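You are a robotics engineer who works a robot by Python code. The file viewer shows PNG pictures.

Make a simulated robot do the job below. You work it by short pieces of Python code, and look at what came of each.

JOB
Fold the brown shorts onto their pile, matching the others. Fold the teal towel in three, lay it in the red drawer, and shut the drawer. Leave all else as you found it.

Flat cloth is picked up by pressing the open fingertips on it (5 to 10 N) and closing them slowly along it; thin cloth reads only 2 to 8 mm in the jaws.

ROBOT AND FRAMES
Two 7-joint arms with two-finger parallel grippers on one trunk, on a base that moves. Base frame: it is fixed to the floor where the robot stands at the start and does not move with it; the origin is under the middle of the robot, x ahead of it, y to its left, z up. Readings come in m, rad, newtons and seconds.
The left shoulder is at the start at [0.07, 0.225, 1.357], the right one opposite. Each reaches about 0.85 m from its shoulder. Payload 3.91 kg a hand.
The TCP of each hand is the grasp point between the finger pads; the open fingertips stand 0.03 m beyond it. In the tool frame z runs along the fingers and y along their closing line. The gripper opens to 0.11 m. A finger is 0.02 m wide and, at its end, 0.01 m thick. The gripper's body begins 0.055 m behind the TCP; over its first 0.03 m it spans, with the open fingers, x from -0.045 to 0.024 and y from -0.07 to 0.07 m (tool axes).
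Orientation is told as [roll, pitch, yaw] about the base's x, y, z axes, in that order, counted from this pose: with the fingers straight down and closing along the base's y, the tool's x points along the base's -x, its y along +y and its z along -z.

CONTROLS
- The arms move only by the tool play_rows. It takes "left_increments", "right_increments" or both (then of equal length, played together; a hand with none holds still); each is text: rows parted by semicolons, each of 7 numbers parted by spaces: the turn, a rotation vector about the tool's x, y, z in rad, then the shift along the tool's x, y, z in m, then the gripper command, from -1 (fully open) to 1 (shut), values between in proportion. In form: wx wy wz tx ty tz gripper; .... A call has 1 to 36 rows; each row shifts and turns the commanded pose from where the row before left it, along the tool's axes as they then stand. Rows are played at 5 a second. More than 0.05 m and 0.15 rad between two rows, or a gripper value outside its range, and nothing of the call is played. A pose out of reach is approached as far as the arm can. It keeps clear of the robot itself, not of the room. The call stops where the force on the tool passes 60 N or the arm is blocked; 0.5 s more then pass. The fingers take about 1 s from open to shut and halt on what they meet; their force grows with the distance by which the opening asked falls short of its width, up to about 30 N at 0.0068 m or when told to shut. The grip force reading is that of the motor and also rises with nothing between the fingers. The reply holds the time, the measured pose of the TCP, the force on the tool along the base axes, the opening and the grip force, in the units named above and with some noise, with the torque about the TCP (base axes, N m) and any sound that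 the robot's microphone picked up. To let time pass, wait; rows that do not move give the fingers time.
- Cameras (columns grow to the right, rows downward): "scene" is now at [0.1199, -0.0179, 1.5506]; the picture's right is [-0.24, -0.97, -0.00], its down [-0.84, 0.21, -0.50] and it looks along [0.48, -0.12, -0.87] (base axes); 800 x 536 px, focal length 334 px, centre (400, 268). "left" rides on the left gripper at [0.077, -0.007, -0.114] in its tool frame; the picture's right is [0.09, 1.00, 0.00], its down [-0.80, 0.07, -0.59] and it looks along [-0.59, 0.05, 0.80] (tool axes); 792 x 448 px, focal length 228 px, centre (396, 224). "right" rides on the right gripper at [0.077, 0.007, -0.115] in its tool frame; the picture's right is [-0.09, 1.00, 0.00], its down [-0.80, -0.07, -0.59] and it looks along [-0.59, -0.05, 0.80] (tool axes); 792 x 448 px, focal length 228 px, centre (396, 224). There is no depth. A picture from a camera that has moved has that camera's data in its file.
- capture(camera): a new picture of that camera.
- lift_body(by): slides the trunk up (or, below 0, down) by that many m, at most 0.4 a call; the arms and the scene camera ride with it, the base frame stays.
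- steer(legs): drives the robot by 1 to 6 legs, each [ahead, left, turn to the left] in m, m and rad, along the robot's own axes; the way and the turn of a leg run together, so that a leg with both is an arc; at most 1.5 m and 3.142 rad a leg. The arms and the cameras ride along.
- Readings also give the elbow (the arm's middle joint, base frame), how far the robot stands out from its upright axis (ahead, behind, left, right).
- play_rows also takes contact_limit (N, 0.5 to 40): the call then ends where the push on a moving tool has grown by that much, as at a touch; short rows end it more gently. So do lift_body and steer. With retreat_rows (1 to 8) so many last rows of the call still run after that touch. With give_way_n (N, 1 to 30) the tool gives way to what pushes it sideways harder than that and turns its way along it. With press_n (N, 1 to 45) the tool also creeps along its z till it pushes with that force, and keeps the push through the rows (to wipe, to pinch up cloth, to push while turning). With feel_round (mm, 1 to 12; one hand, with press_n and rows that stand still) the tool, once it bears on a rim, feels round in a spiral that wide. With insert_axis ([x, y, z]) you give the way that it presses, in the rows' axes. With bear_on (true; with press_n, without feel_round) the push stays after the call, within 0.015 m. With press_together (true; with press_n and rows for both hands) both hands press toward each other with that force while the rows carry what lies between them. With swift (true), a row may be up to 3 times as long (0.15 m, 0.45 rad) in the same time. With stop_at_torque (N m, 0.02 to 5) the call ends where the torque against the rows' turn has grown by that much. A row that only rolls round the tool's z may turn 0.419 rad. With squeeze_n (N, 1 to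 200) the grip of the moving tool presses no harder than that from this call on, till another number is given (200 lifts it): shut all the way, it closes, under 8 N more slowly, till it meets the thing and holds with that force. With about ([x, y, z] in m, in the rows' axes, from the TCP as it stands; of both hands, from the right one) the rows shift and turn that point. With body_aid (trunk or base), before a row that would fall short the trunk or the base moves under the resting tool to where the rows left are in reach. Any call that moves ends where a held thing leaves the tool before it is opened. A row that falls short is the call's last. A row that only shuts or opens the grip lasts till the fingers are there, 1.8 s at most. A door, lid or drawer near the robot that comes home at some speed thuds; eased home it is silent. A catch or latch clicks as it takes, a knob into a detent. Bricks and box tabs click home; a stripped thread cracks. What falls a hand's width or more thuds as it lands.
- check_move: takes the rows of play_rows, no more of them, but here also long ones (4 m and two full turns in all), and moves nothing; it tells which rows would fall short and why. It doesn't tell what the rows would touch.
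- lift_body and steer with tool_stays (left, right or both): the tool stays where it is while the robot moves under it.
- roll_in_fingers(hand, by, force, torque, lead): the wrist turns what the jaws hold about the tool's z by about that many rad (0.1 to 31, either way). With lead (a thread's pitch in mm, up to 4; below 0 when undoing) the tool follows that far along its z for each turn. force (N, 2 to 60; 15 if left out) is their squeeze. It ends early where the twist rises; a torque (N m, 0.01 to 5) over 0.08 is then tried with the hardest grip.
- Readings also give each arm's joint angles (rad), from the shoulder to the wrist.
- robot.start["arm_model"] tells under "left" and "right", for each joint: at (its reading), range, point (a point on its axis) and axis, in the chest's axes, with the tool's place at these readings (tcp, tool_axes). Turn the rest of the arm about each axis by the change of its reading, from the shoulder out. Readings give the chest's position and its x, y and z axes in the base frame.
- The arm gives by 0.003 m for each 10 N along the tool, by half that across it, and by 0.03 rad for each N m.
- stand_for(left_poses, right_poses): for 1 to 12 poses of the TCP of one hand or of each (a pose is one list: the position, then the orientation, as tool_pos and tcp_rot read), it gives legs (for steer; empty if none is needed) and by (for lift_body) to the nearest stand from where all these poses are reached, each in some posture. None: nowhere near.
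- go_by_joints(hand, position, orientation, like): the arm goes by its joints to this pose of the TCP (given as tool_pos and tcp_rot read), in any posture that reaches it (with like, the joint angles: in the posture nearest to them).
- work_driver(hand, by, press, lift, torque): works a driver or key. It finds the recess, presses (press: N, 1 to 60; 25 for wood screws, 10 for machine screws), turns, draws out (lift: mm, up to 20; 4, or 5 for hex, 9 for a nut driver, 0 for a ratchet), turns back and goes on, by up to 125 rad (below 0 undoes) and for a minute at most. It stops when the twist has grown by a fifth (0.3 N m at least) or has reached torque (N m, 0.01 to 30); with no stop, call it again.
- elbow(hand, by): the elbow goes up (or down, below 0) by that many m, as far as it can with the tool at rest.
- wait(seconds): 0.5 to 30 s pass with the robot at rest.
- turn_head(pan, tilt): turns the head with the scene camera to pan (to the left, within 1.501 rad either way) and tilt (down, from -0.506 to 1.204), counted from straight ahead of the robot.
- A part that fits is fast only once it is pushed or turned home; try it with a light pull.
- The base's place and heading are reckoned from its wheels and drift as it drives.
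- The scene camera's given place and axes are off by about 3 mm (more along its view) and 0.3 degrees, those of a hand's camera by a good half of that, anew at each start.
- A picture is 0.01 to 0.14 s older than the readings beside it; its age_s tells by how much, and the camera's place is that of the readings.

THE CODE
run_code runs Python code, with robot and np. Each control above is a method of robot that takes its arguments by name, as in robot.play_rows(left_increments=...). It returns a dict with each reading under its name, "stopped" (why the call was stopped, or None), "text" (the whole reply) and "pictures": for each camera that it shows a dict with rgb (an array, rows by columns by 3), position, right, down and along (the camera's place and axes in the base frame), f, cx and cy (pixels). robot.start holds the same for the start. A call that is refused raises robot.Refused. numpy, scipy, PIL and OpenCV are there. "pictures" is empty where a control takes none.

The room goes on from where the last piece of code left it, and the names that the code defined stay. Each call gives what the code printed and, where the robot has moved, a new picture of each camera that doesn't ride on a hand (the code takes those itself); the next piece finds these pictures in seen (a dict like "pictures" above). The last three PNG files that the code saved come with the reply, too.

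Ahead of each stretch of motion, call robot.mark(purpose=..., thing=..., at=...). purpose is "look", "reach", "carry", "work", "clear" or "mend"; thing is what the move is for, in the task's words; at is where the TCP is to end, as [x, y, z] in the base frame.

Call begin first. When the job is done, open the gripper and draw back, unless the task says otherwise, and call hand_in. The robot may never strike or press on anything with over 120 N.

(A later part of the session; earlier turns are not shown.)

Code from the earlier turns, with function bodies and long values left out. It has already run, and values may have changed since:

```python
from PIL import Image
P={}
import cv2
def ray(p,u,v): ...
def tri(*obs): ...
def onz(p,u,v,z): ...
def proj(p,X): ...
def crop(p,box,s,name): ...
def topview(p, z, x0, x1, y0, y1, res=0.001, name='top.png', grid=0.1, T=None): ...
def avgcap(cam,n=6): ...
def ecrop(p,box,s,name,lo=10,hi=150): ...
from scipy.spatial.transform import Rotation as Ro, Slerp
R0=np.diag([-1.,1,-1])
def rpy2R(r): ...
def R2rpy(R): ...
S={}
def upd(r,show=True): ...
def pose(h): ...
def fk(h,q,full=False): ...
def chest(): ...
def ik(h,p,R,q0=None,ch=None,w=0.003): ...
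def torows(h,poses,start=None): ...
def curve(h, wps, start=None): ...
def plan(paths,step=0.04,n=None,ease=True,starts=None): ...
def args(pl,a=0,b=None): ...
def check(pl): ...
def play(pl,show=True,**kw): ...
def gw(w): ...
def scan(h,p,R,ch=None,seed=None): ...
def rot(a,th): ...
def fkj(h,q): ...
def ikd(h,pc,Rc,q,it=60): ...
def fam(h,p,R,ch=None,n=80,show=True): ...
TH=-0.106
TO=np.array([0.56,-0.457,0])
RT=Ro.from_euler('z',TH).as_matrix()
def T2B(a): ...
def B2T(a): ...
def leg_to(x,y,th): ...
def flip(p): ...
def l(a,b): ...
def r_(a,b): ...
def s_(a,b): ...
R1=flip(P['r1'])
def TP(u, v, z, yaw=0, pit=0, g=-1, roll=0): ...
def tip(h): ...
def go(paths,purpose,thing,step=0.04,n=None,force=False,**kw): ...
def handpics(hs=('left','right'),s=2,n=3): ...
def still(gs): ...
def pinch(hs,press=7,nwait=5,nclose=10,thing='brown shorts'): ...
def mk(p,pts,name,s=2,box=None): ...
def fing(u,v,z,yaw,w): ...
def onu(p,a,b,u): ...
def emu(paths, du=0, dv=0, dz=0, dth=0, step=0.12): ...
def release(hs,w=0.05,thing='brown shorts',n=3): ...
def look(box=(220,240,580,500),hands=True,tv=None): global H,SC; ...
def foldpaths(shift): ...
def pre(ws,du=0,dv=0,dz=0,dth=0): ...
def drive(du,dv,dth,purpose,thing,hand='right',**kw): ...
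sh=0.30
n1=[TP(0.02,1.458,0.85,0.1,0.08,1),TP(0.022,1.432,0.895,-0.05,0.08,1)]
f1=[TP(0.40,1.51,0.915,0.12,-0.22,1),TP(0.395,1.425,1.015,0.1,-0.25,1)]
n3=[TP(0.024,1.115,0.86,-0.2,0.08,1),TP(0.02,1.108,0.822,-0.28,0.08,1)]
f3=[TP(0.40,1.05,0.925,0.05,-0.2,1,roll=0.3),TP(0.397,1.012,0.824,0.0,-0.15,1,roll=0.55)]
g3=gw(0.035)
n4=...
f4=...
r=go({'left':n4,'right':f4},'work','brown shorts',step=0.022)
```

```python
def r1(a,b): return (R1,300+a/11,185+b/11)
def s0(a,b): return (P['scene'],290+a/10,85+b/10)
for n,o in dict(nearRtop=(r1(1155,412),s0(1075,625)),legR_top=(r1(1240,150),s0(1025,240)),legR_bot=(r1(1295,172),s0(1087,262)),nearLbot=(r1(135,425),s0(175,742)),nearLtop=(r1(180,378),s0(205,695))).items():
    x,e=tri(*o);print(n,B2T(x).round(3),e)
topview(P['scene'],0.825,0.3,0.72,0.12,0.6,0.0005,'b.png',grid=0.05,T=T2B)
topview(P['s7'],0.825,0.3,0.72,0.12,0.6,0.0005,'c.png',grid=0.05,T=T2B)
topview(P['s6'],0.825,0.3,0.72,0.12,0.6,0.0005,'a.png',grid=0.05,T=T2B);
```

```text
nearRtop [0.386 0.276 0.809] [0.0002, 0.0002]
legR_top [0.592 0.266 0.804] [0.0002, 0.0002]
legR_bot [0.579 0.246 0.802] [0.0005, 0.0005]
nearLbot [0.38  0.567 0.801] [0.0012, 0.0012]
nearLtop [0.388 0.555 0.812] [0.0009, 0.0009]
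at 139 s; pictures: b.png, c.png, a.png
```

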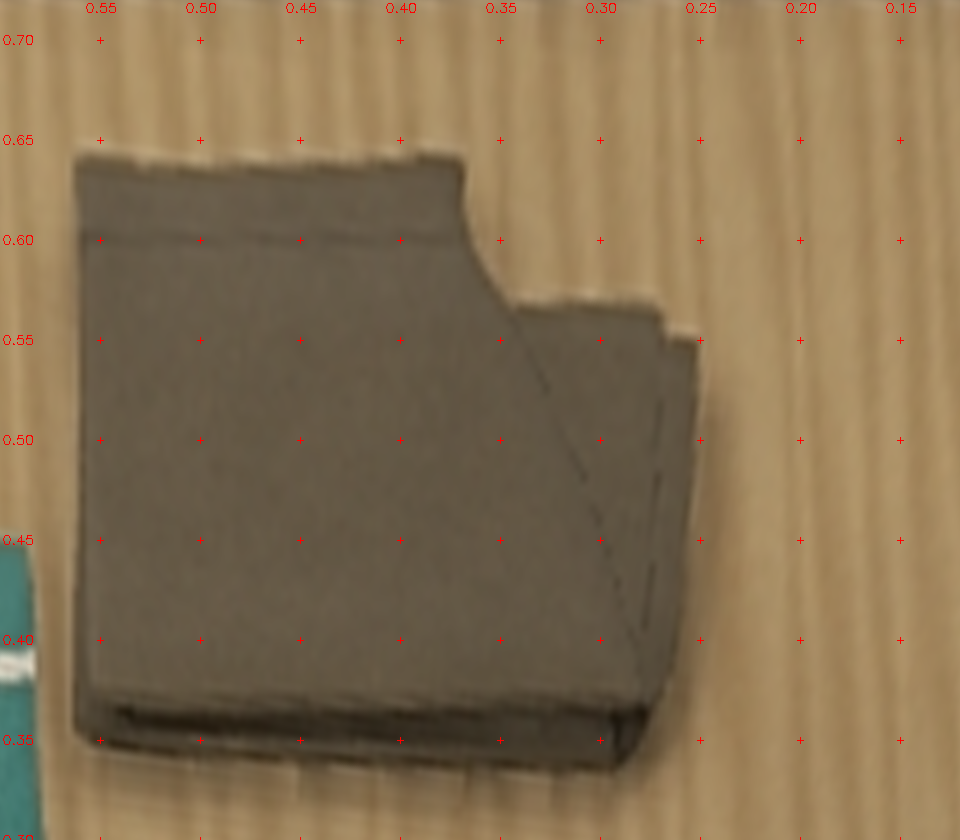

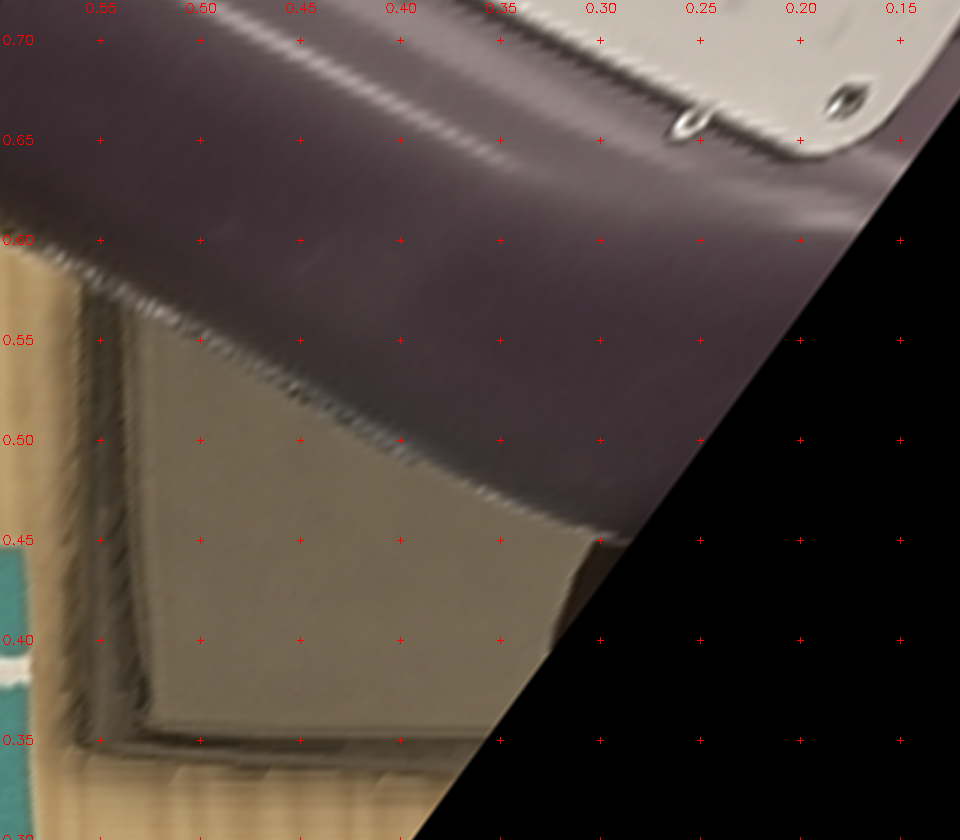

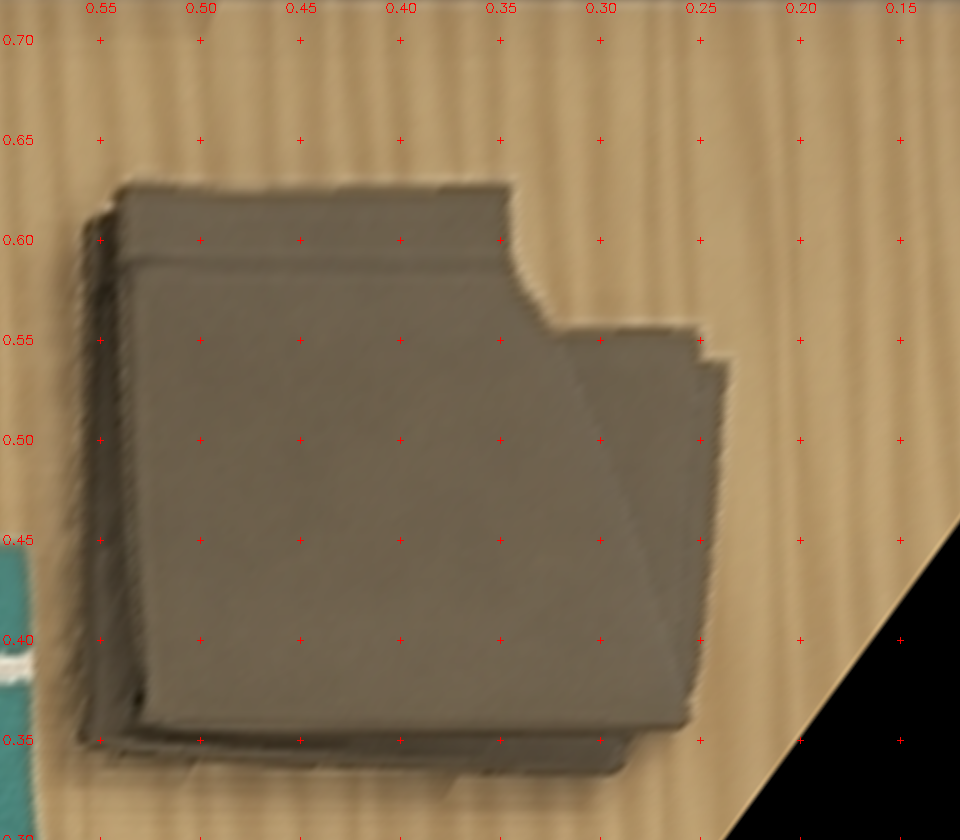

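```python
def TQ(h,u,v,z,tilt,g=1,splay=0.25,yaw=0):
    # closing line in the u-z plane, camera outward
    s=-1 if h=='left' else 1
    R=RT@Ro.from_euler('z',yaw).as_matrix()@Ro.from_euler('y',tilt).as_matrix()@Ro.from_euler('x',s*splay).as_matrix()@Ro.from_euler('z',s*np.pi/2).as_matrix()@R0
    return (T2B([u,v,z])-0.03*R[:,2],R,g)
def dense(paths,step=0.08):
    pl={}
    for h,ws in paths.items():
        p,R=pose(h);out=[]
        for i,w in enumerate(ws):
            out.append(w)
        pl[h]=out
    return pl
bT=B2T([*S['robot x, y, heading'][:2],0]);th0=S['robot x, y, heading'][2]-TH;print(bT,th0)
def x1(h,v,back):
    return [TQ(h,-0.03,v,0.92,-0.5),TQ(h,-0.085,v,0.83,-1.1),TQ(h,-0.022,v,0.808,-1.1),TQ(h,-0.09,v,0.92,-0.7),TQ(h,-0.16,v,1.02,-0.3),TQ(h,-0.05,v,1.04,0),TQ(h,0.1,v,0.95,back/2),TQ(h,0.195,v,0.83,back),TQ(h,0.25,v,0.83,0)]
for ub in(-0.42,-0.47,-0.52):
  for back in (0.3,0.0):
    print(ub,back);emu({'left':x1('left',1.245,back),'right':x1('right',1.12,back)},du=ub-bT[0],dv=1.18-bT[1],dth=-th0)
```

```text
[-0.22558747  0.99924096  0.        ] 0.511
-0.42 0.3
EMU left hand would fall short: row 2, 4, 5, 6, 7, 8, 9 (row 2: joint 3 at its end (1 is at the shoulder); short by 0.07 m and 0.349 rad; another posture of the arm reaches the last pose; with body_aid the robot looks for a place from which the rows are in reach)
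right hand would fall short: row 5, 6, 8, 9 (row 5: joint 4, 5 at its end (1 is at the shoulder); short by 0.117 m and 0.384 rad; another posture of the arm reaches the last pose; with body_aid the robot looks for a place from which the rows are in reach)
-0.42 0.0
EMU left hand would fall short: row 2, 4, 5, 6, 7, 8 (row 2: joint 3 at its end (1 is at the shoulder); short by 0.07 m and 0.349 rad; another posture of the arm reaches the last pose; with body_aid the robot looks for a place from which the rows are in reach)
right hand would fall short: row 5, 6 (row 5: joint 4, 5 at its end (1 is at the shoulder); short by 0.117 m and 0.384 rad; another posture of the arm reaches the last pose; with body_aid the robot looks for a place from which the rows are in reach)
-0.47 0.3
EMU left hand would fall short: row 5, 8, 9 (row 5: joint 4, 5 at its end (1 is at the shoulder); short by 0.078 m and 0.262 rad; the last pose is in reach with the trunk moved by -0.15 m; with body_aid the robot looks for a place from which the rows are in reach)
right hand would fall short: row 5, 6, 7, 8, 9 (row 5: joint 4 at its end (1 is at the shoulder); short by 0.082 m and 0.279 rad; the last pose is in reach with the trunk moved by -0.15 m; with body_aid the robot looks for a place from which the rows are in reach)
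-0.47 0.0
EMU left hand would fall short: row 5, 9 (row 5: joint 4, 5 at its end (1 is at the shoulder); short by 0.078 m and 0.262 rad; the last pose is in reach with the trunk moved by -0.15 m; with body_aid the robot looks for a place from which the rows are in reach)
right hand would fall short: row 5, 6, 7, 8, 9 (row 5: joint 4 at its end (1 is at the shoulder); short by 0.082 m and 0.279 rad; the last pose is in reach with the trunk moved by -0.15 m; with body_aid the robot looks for a place from which the rows are in reach)
-0.52 0.3
EMU left hand would fall short: row 8, 9 (row 8: joint 3 at its end (1 is at the shoulder); short by 0.122 m and 0.105 rad; no clear posture reaches the last pose from here; it does with the base 0.1 m ahead and 0.0 to the left and the trunk moved by -0.15; with body_aid the robot looks for a place from which the rows are in reach)
right hand would fall short: row 8, 9 (row 8: joint 3 at its end (1 is at the shoulder); short by 0.124 m and 0.105 rad; no clear posture reaches the last pose from here; it does with the base 0.1 m ahead and 0.0 to the left and the trunk moved by -0.15; with body_aid the robot looks for a place from which the rows are in reach)
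-0.52 0.0
EMU left hand would fall short: row 8, 9 (row 8: joint 3 at its end (1 is at the shoulder); short by 0.049 m and 0.0 rad; no clear posture reaches the last pose from here; it does with the base 0.1 m ahead and 0.0 to the left and the trunk moved by -0.15; with body_aid the robot looks for a place from which the rows are in reach)
right hand would fall short: row 8, 9 (row 8: joint 3 at its end (1 is at the shoulder); short by 0.054 m and 0.0 rad; no clear posture reaches the last pose from here; it does with the base 0.1 m ahead and 0.0 to the left and the trunk moved by -0.15; with body_aid the robot looks for a place from which the rows are in reach)
at 139 s; pictures: scene
```

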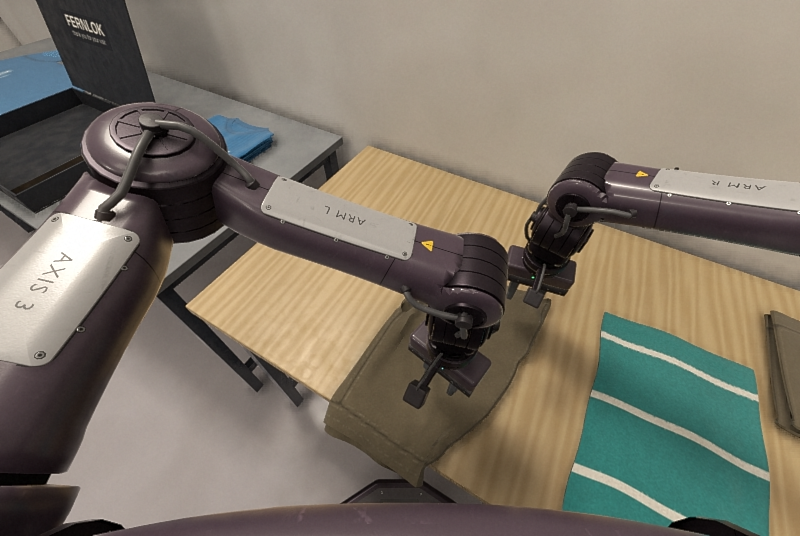

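```python
mv=dict(du=-0.52-bT[0],dv=1.18-bT[1],dth=-th0)
g6=gw(0.06)
paths={'left':pre([TQ('left',-0.075,1.25,0.90,-0.85,g6)],**mv),'right':pre([TQ('right',-0.075,1.11,0.90,-0.85,g6)],**mv)}
r=go(paths,'reach','brown shorts')
if r and not r['stopped']:
    drive(**mv,purpose='reach',thing='brown shorts')
    look(tv=(0.806,-0.1,0.55,0.8,1.6,0.0006))
```

```text
CHECK 20 rows: every row is in reach
t 144.4 stopped None
  left [0.7997, 0.7986, 0.9184] [0.867, -0.166, -1.358] F [-1.7, -0.6, 1.1] w 0.0594 gf 0.1 q [1.768, 0.576, -2.548, 2.272, 0.028, -1.07, 0.771] elb [0.591, 1.038, 1.292]
  right [0.8611, 0.6559, 0.9192] [-0.86, -0.168, 2.161] F [0.9, 0.6, -0.5] w 0.0603 gf 0.1 q [1.799, 0.552, -2.56, 2.279, -0.026, -1.068, 0.857] elb [0.891, 0.349, 1.301]
  ["left joints allow a turn about the tool's z of: [3.84, -4.712]", "right joints allow a turn about the tool's z of: [4.712, -3.84]"]
t 147.1 stopped None
  left [0.5897, 0.8063, 0.9186] [0.867, -0.166, -1.861] F [-0.7, 0.5, 0.6] w 0.0594 gf 0.0 q [1.768, 0.576, -2.548, 2.274, 0.028, -1.07, 0.771] elb [0.523, 1.116, 1.292]
  right [0.5748, 0.6515, 0.9196] [-0.86, -0.166, 1.658] F [0.6, -0.3, -1.5] w 0.0603 gf 0.1 q [1.799, 0.552, -2.56, 2.279, -0.026, -1.068, 0.857] elb [0.454, 0.368, 1.301]
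base [-0.526  1.177  0.   ] 0.018
at 147 s; pictures: scene, a.png, left.png, right.png
```

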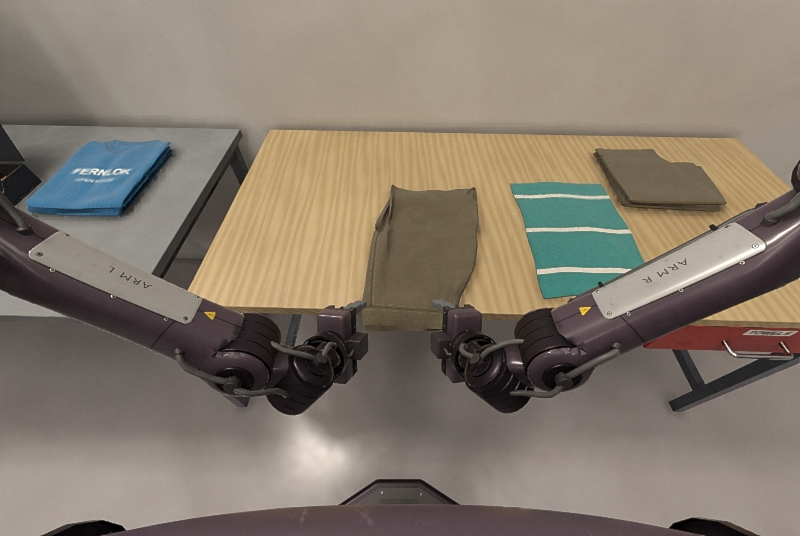

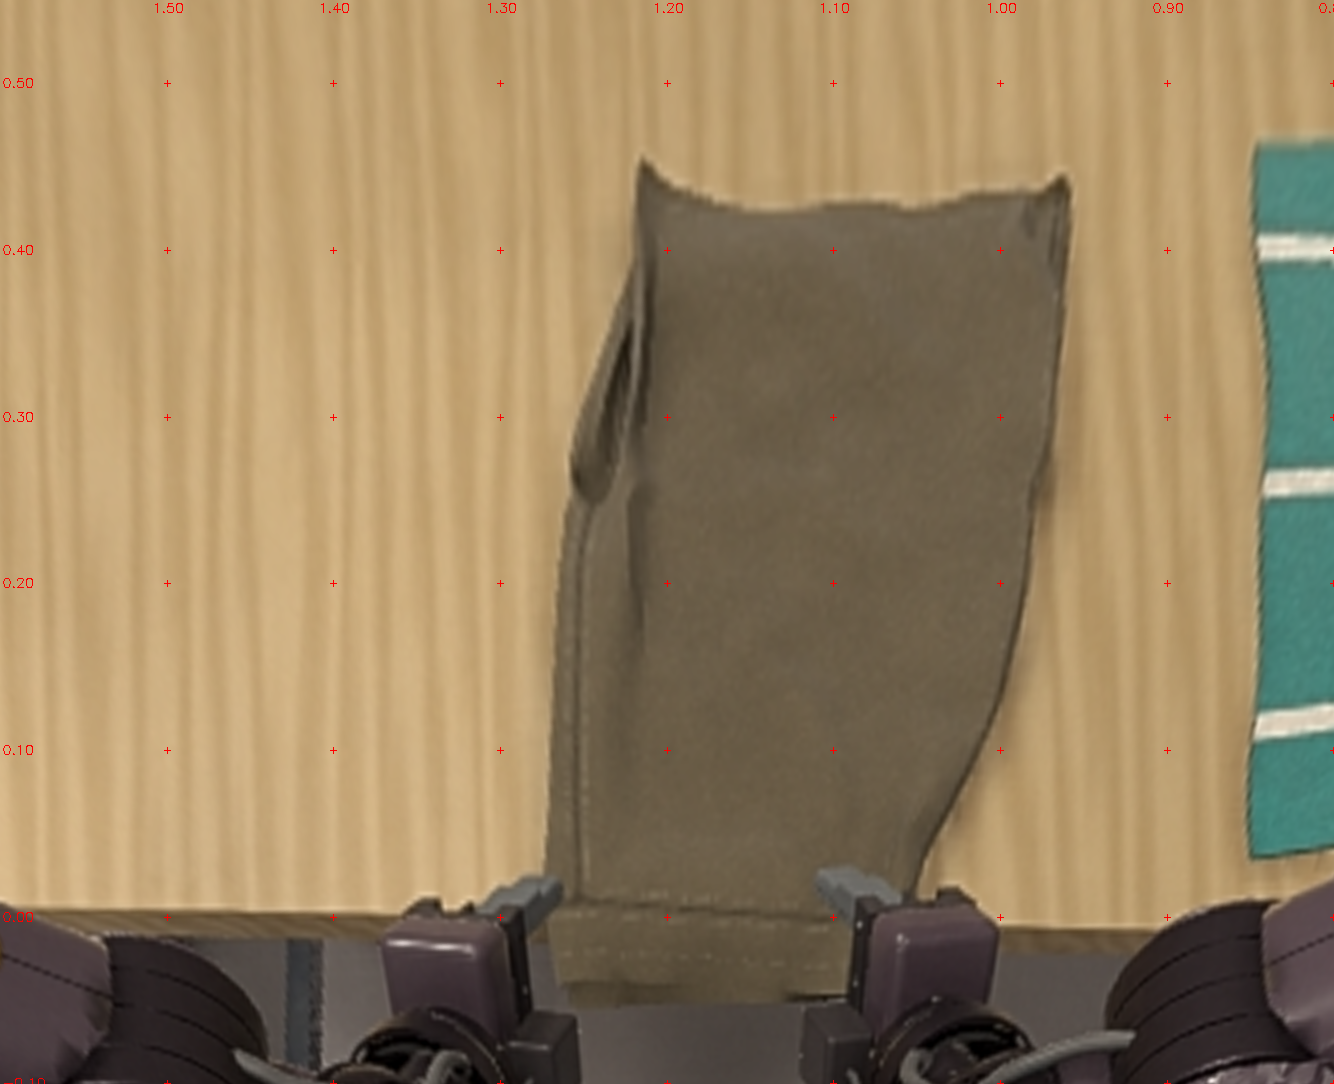

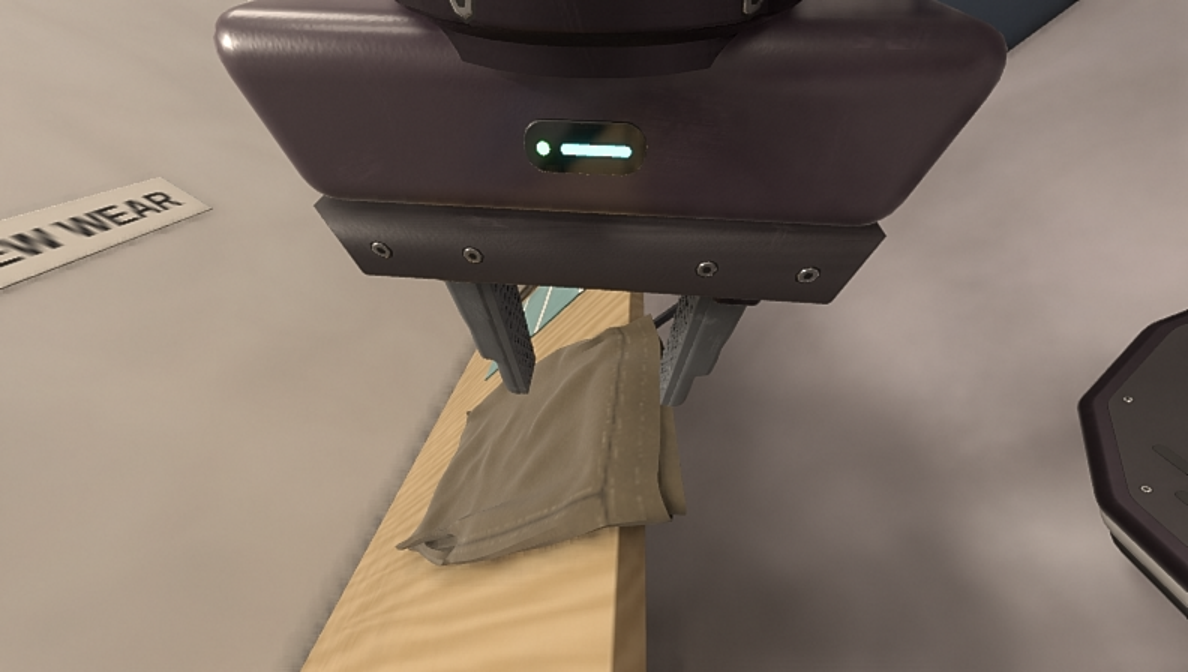

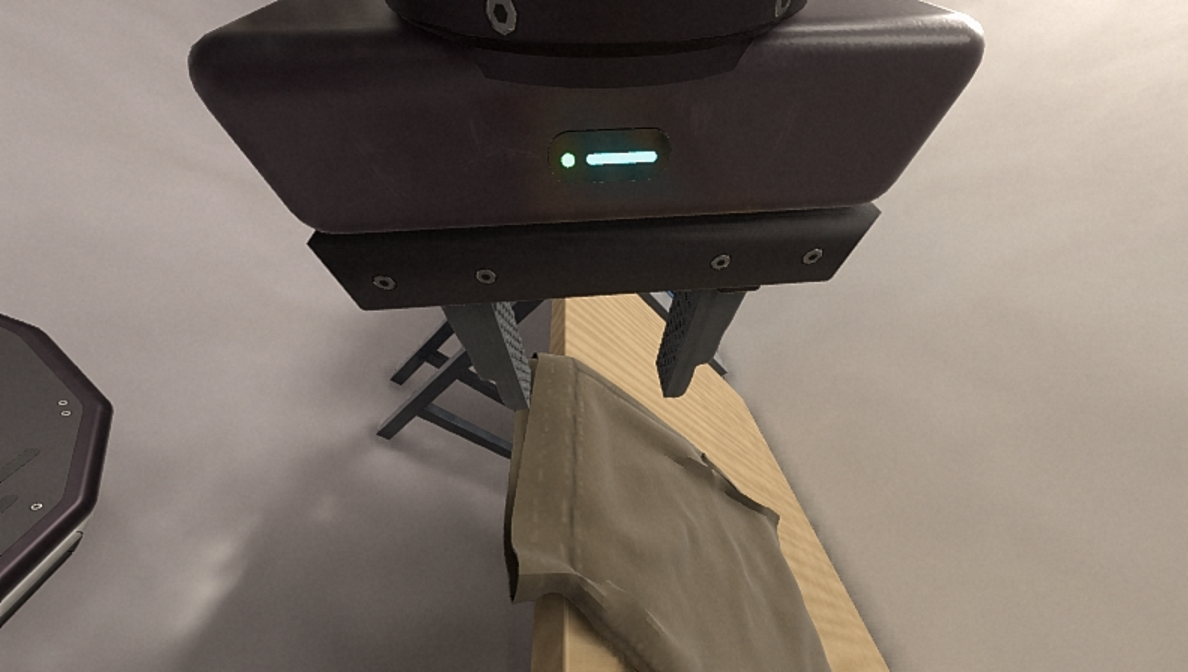

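```python
HL,HR=flip(avgcap('left',5)),flip(avgcap('right',5))
ecrop(HL,(380,195,480,365),7,'a.png',20,170);ecrop(HR,(320,220,420,420),6,'b.png',20,170);ecrop(SC,(345,290,480,345),10,'c.png',20,150)
```

```text
at 147 s; pictures: a.png, b.png, c.png
```

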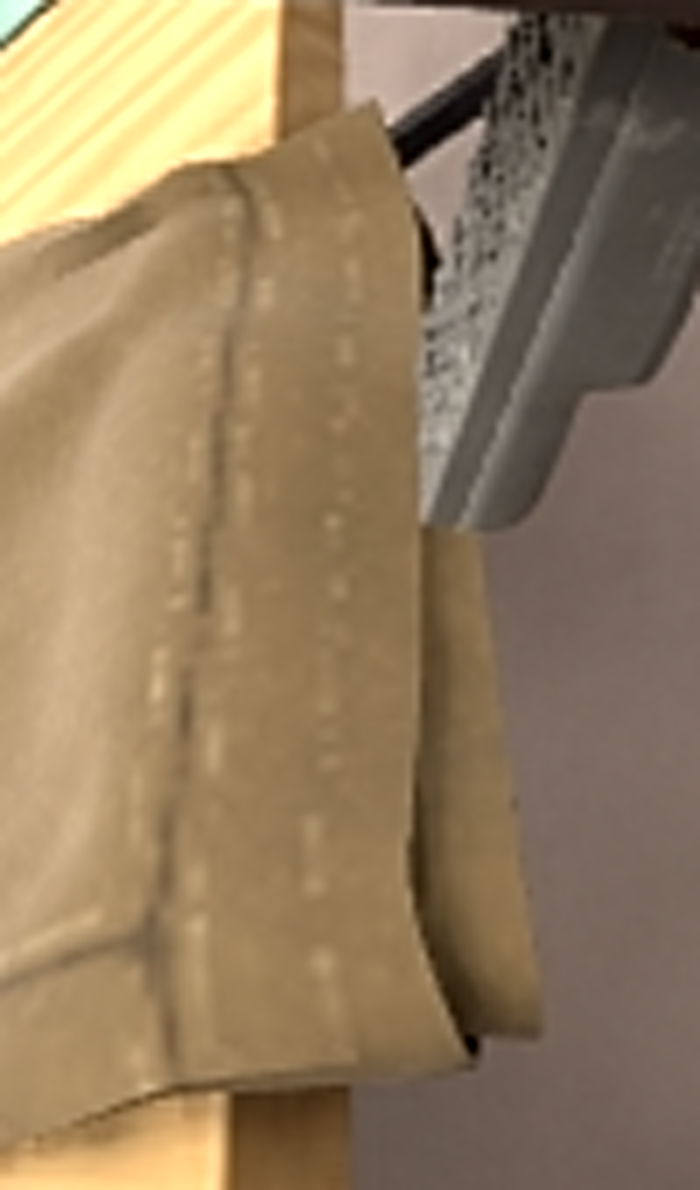

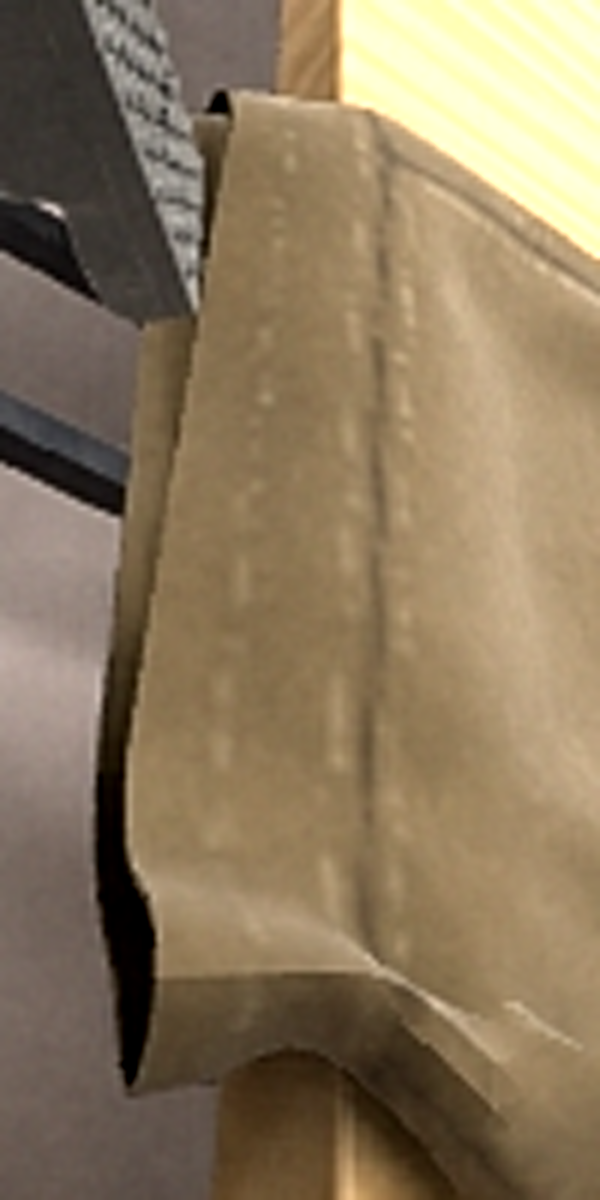

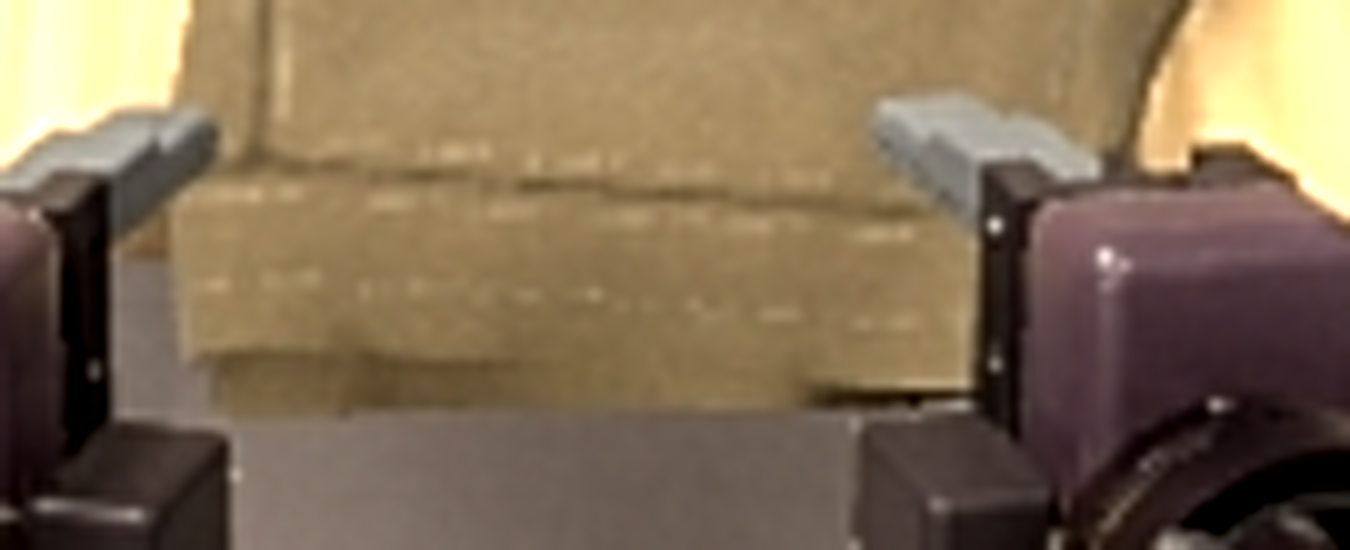

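```python
def hl(a,b): return (HL,380+a/7,195+b/7)
def hr(a,b): return (HR,320+a/6,220+b/6)
def sc(a,b): return (SC,345+a/10,290+b/10)
for n,o in dict(topRcorner=(hl(375,100),hr(160,978)),seam=(hl(152,935),hr(388,160),sc(260,155)),innerL=(hl(542,1038),hr(197,117),sc(222,418)),outerLlow=(hl(478,1060),hr(207,110)),).items():
    x,e=tri(*o);print(n,B2T(x).round(3),e)
print('edge',[B2T(onz(*o,0.80)).round(4) for o in (hl(225,1180),hl(280,20),hr(343,10),hr(345,1150))])
def fit_edge(p,cols,r0,r1):
    pts=[]
    a=p['rgbf'].sum(2)
    for c_ in cols:
        pr=a[r0:r1,c_-2:c_+3].mean(1);d=pr[:-1]-pr[1:];i=int(np.argmax(d))
        w=np.clip(d[max(i-1,0):i+2],0,None);y=r0+(np.arange(max(i-1,0),max(i-1,0)+len(w))*w).sum()/w.sum()+1.0
        pts.append(B2T(onz(p,c_+.5,y,0.80)))
    return np.array(pts)
print(fit_edge(SC,[250,280,300],298,311).round(4),fit_edge(SC,[490,505],305,316).round(4),fit_edge(SC,[730,760,790],312,324).round(4))
```

```text
topRcorner [-0.045  1.066  0.808] [0.001, 0.001]
seam [0.003 1.247 0.815] [0.0028, 0.001, 0.0033]
innerL [-0.04   1.258  0.782] [0.0035, 0.0068, 0.0034]
outerLlow [-0.033  1.262  0.785] [0.0018, 0.0018]
edge [array([-0.0014,  1.2749,  0.8   ]), array([-0.0079,  0.9823,  0.8   ]), array([0.0041, 1.3216, 0.8   ]), array([-0.0024,  1.0537,  0.8   ])]
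[[0.0069 1.5301 0.8   ]
 [0.0061 1.4604 0.8   ]
 [0.0049 1.4139 0.8   ]] [[-0.0036  0.9779  0.8   ]
 [-0.0049  0.944   0.8   ]] [[-0.0154  0.4413  0.8   ]
 [-0.0166  0.3752  0.8   ]
 [-0.018   0.3094  0.8   ]]
at 147 s; pictures: none, as the robot has not moved
```

```python
def refit(dth,old,new):
    global TH,RT,TO
    b=T2B([*old,0]);TH=TH+dth;RT=Ro.from_euler('z',TH).as_matrix();TO=b-RT@np.array([*new,0.])
refit(-0.0205,(0.0005,1.2),(0,1.2))
g8=gw(0.08)
def gr(h,v): return [TQ(h,-0.085,v,0.835,-1.15,g8),TQ(h,-0.06,v,0.805,-1.2,g8),TQ(h,-0.013,v,0.802,-1.2,g8)]
r=go({'left':gr('left',1.238),'right':gr('right',1.123)},'reach','brown shorts',step=0.025)
HL,HR=flip(avgcap('left',3)),flip(avgcap('right',3))
ecrop(HL,(270,170,530,400),4,'a.png',10,200);ecrop(HR,(270,170,530,400),4,'b.png',10,200)
```

```text
CHECK 10 rows: every row is in reach
t 149.6 stopped None
  left [0.6542, 0.7868, 0.8116] [1.211, -0.091, -1.929] F [-2.3, 1.7, 1.8] w 0.0786 gf 0.1 q [0.892, 0.564, -2.166, 1.623, 1.018, -0.705, -0.405] elb [0.463, 1.114, 1.084]
  right [0.6378, 0.657, 0.812] [-1.21, -0.091, 1.677] F [0.0, 1.3, -0.5] w 0.0783 gf 0.1 q [0.876, 0.543, -2.171, 1.621, 1.086, -0.77, -0.435] elb [0.393, 0.38, 1.079]
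  ["left joints allow a turn about the tool's z of: [2.793, -4.712]", "right joints allow a turn about the tool's z of: [4.712, -2.793]"]
at 150 s; pictures: scene, a.png, b.png
```

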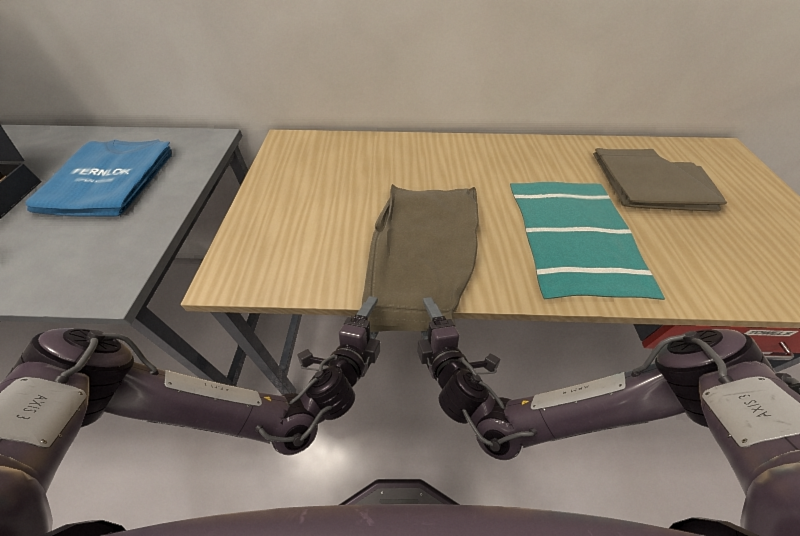

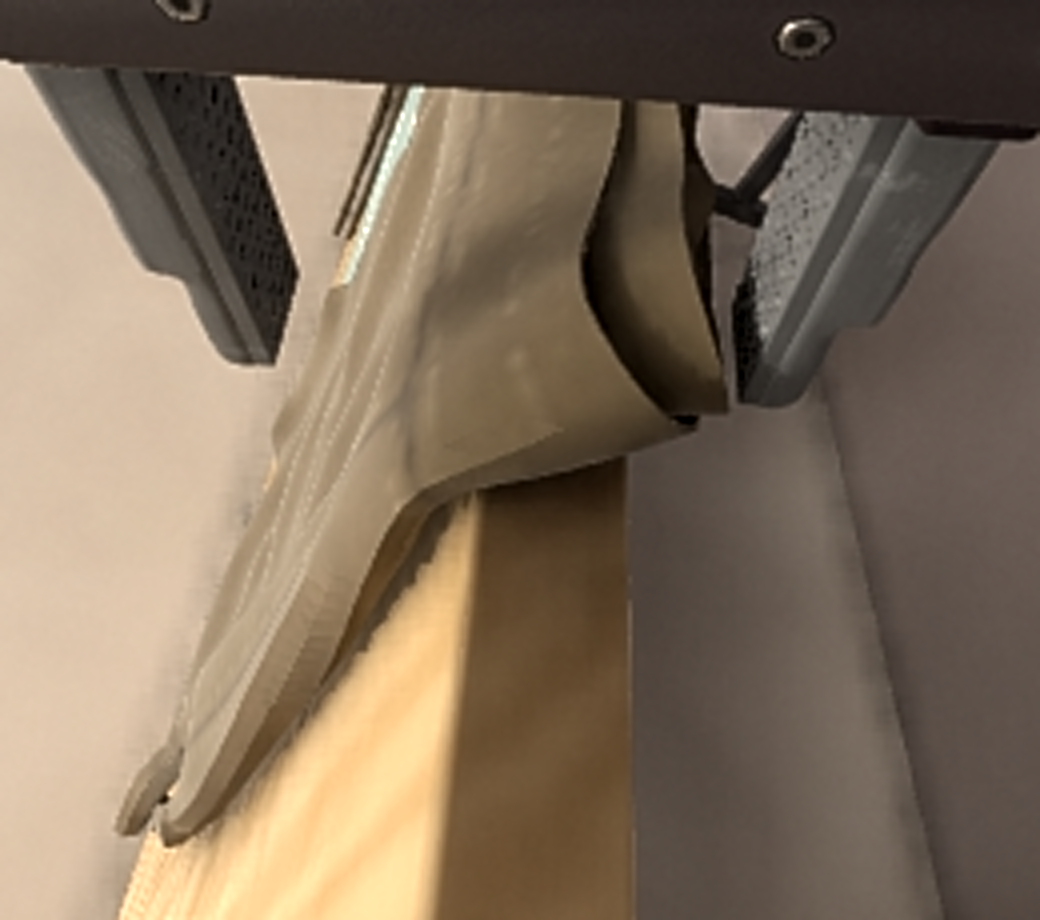

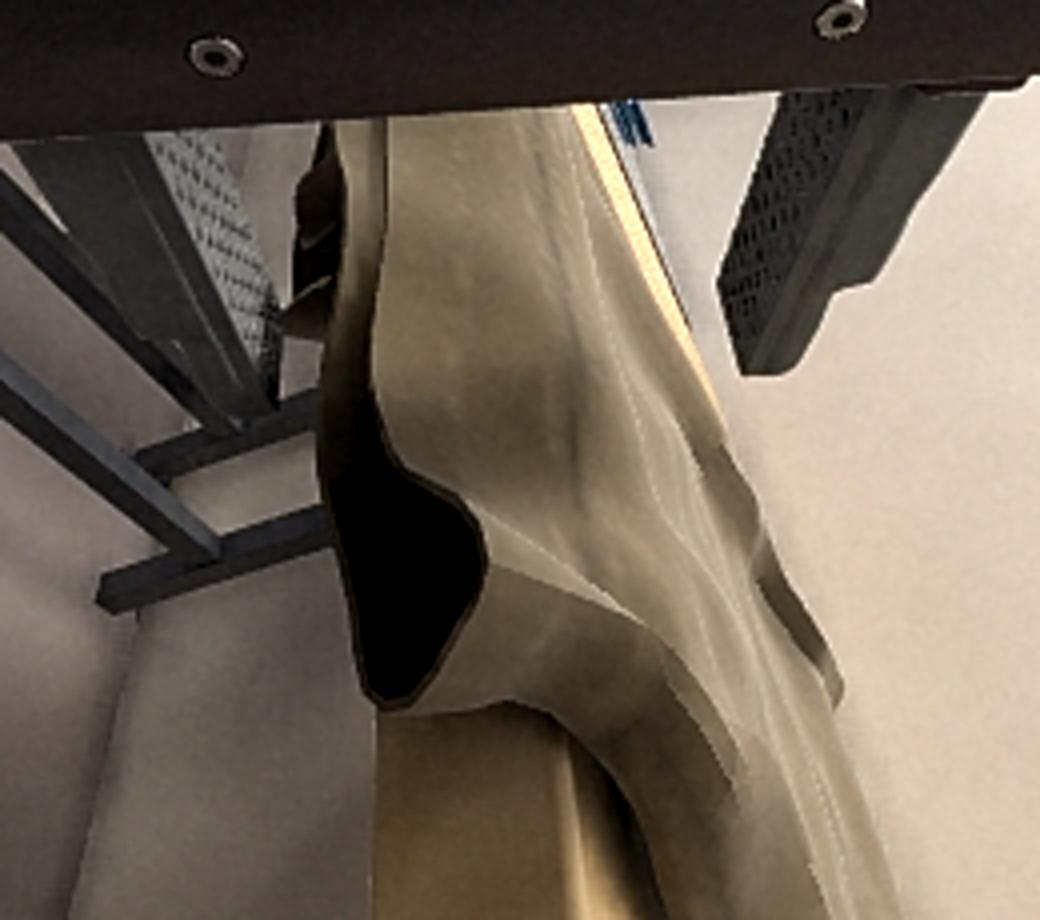

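```python
HL,HR=flip(avgcap('left',12)),flip(avgcap('right',12))
def gcrop(p,box,s,name,gam=0.5):
    a=p['rgbf'][box[1]:box[3],box[0]:box[2]];a=cv2.resize(a,None,fx=s,fy=s,interpolation=cv2.INTER_CUBIC)
    Image.fromarray((np.clip(a/170,0,1)**gam*255).astype(np.uint8)).save(name)
gcrop(HL,(400,185,490,295),10,'a.png');gcrop(HR,(300,190,400,360),7,'b.png')
for u in(-0.04,-0.03,-0.02,-0.01): print(u,onu(HR,270+283/4,170+322/4,u).round(3),onu(HR,270+297/4,170+190/4,u).round(3),onu(HL,270+712/4,170+250/4,u).round(3))
print(tip('left'),tip('right'))
```

```text
-0.04 [-0.04   1.119  0.775] [-0.04   1.154  0.774] [-0.04   1.225  0.773]
-0.03 [-0.03   1.131  0.767] [-0.03   1.171  0.766] [-0.03   1.211  0.766]
-0.02 [-0.02   1.143  0.76 ] [-0.02   1.187  0.758] [-0.02   1.197  0.758]
-0.01 [-0.01   1.155  0.752] [-0.01   1.203  0.751] [-0.01   1.183  0.751]
[-0.01226745  1.23860573  0.8010812 ] [-0.01217874  1.12256531  0.80145324]
at 150 s; pictures: a.png, b.png
```

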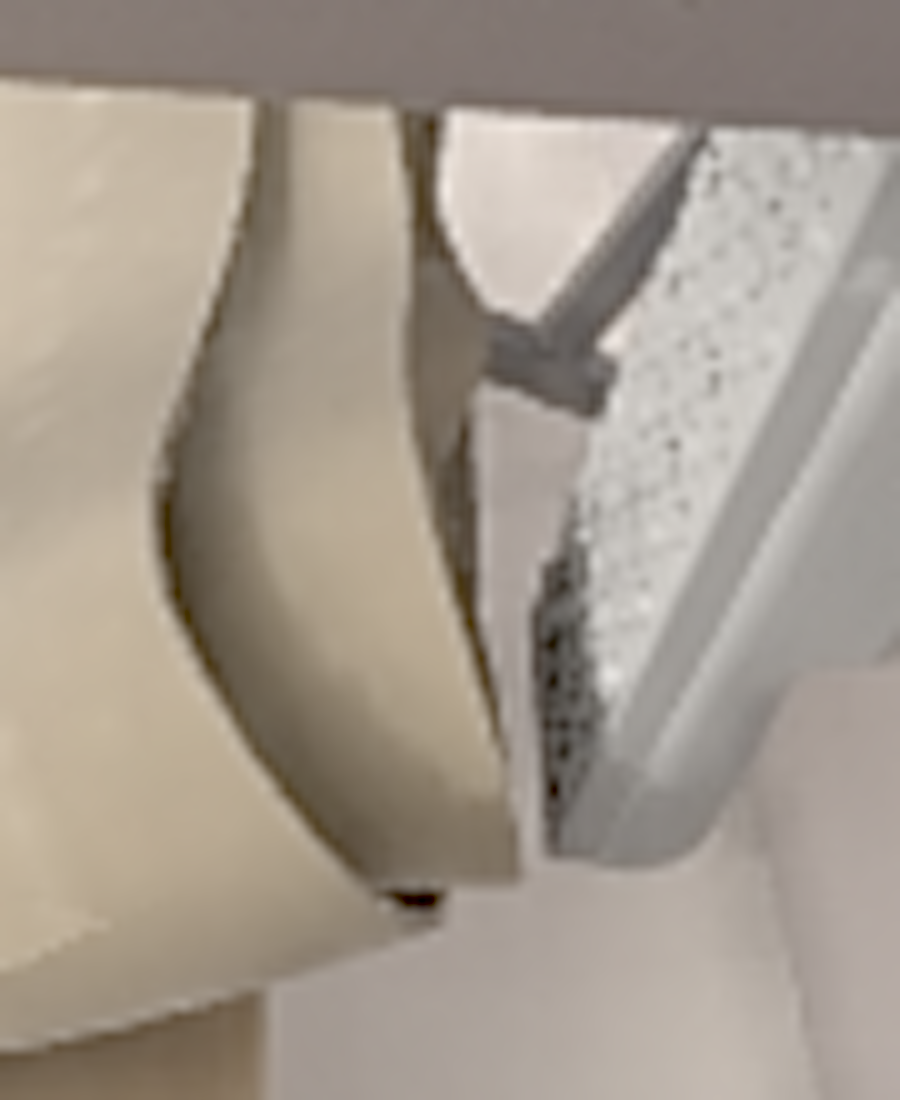

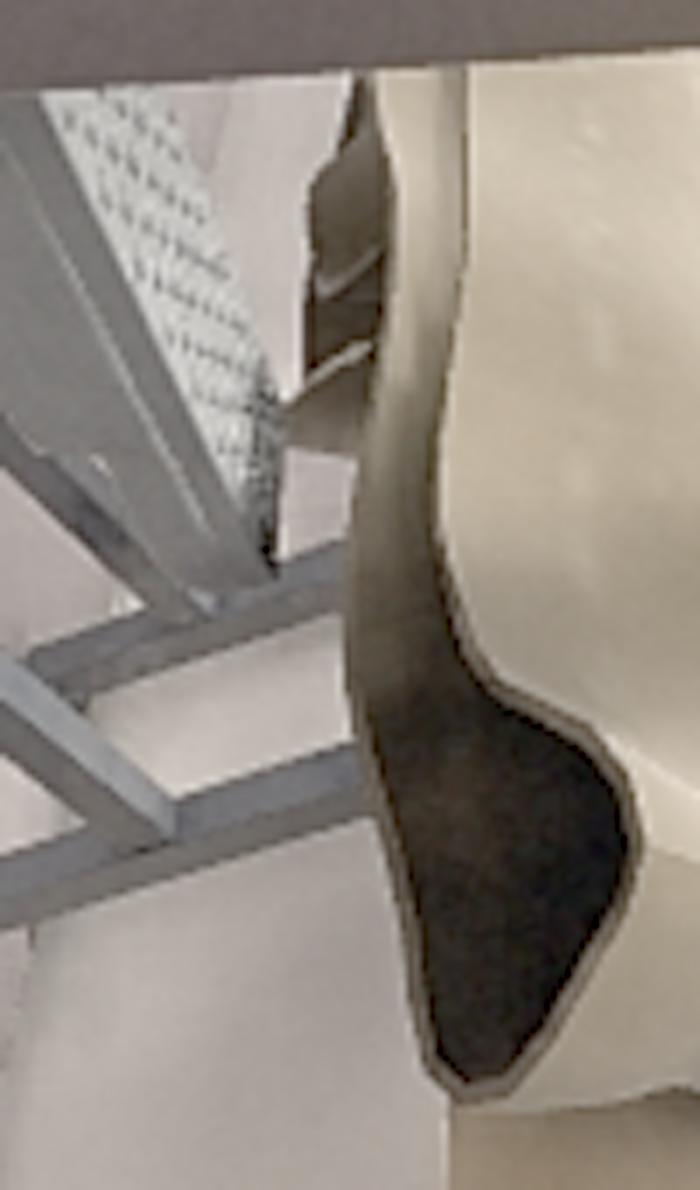

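```python
def gr(h,v0,v): return [TQ(h,-0.012,v0,0.796,-1.2,gw(0.108)),TQ(h,-0.006,v,0.796,-1.2,gw(0.108)),TQ(h,0.005,v,0.798,-1.2,gw(0.108))]
r=go({'left':gr('left',1.24,1.243),'right':gr('right',1.127,1.15)},'reach','brown shorts',n=6,show=False)
if r and not r['stopped']:
    pl=plan({'left':[TQ('left',-0.012,1.243,0.803,-1.2,1)],'right':[TQ('right',-0.012,1.15,0.803,-1.2,1)]},n=10,ease=False)
    for h in pl: pl[h]=pl[h]+[pl[h][-1]]*2
    # the fingers lag their order, so the order leads the arm by one row
    for h in pl: pl[h]=[(pl[h][i][0],pl[h][i][1],pl[h][min(i+1,len(pl[h])-1)][2]) for i in range(len(pl[h]))]
    if 'every row' in check(pl)['text']: play(pl)
HL,HR=flip(avgcap('left',5)),flip(avgcap('right',5))
gcrop(HL,(300,180,500,400),4,'a.png',0.6);gcrop(HR,(300,180,500,400),4,'b.png',0.6)
```

```text
CHECK 6 rows: every row is in reach
CHECK 12 rows: every row is in reach
t 153.8 stopped None
  left [0.6551, 0.7914, 0.8141] [1.21, -0.085, -1.937] F [-1.5, 0.7, 2.0] w 0.0087 gf 29.7 q [0.892, 0.588, -2.155, 1.641, 1.002, -0.691, -0.412] elb [0.462, 1.121, 1.087]
  right [0.642, 0.6842, 0.8144] [-1.217, -0.087, 1.679] F [3.1, 1.3, 1.0] w 0.0072 gf 22.5 q [0.848, 0.475, -2.131, 1.585, 1.089, -0.798, -0.475] elb [0.397, 0.3991, 1.068]
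  ["left joints allow a turn about the tool's z of: [2.793, -4.712]", "right joints allow a turn about the tool's z of: [4.712, -2.793]"]
at 154 s; pictures: scene, a.png, b.png
```

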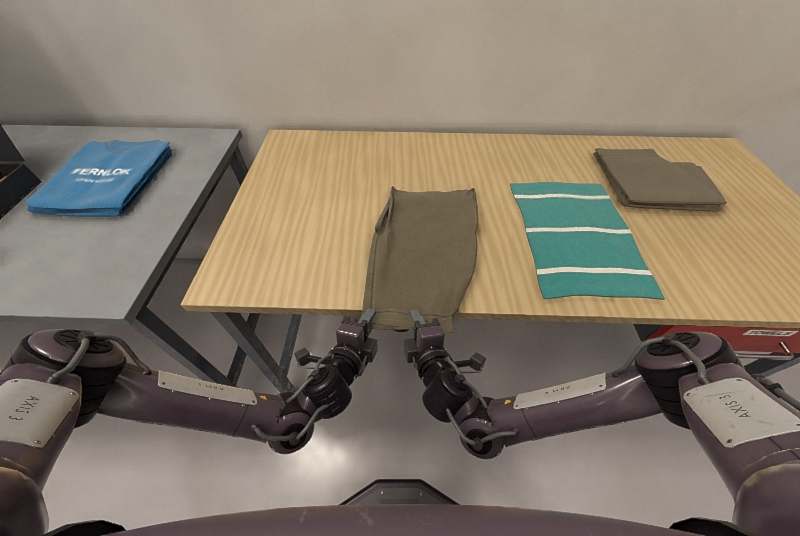

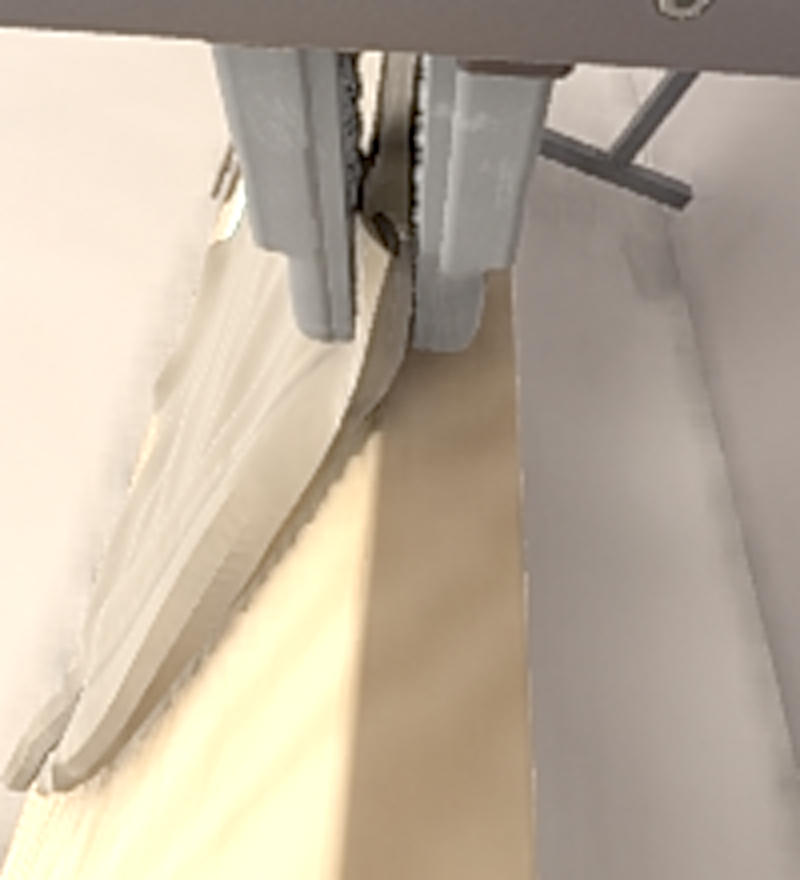

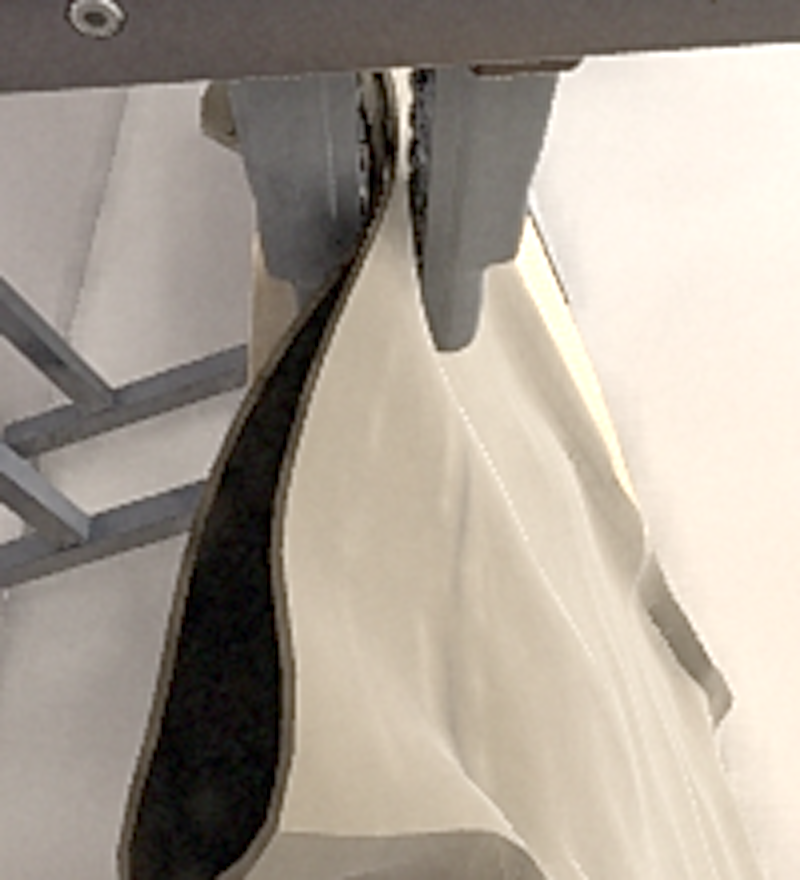

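```python
VL,VR=1.243,1.15
def both(pts,g=1,**kw): return {'left':[TQ('left',u,VL,z,t,g,**kw) for u,z,t in pts],'right':[TQ('right',u,VR,z,t,g,**kw) for u,z,t in pts]}
r=go(both([(-0.05,0.85,-1.05),(-0.11,0.93,-0.8),(-0.15,1.0,-0.55)]),'work','brown shorts',step=0.028)
look(tv=(0.806,-0.15,0.5,0.8,1.6,0.0006))
```

```text
CHECK 11 rows: every row is in reach
t 156.9 stopped None
  left [0.5303, 0.8073, 1.025] [0.565, -0.211, -1.827] F [-0.9, -1.1, 0.1] w 0.0058 gf 20.5 q [1.415, 0.766, -1.431, 2.515, -1.47, -0.609, 1.573] elb [0.498, 1.159, 1.226]
  right [0.5165, 0.6997, 1.0247] [-0.562, -0.213, 1.579] F [0.5, -0.8, -2.3] w 0.0072 gf 22.0 q [-0.045, 0.305, -0.695, 2.512, 0.024, -1.707, -0.85] elb [0.206, 0.461, 0.968]
  ["left joints allow a turn about the tool's z of: [4.538, -1.396]", "right joints allow a turn about the tool's z of: [0.349, -1.047]"]
at 157 s; pictures: scene, a.png, left.png, right.png
```

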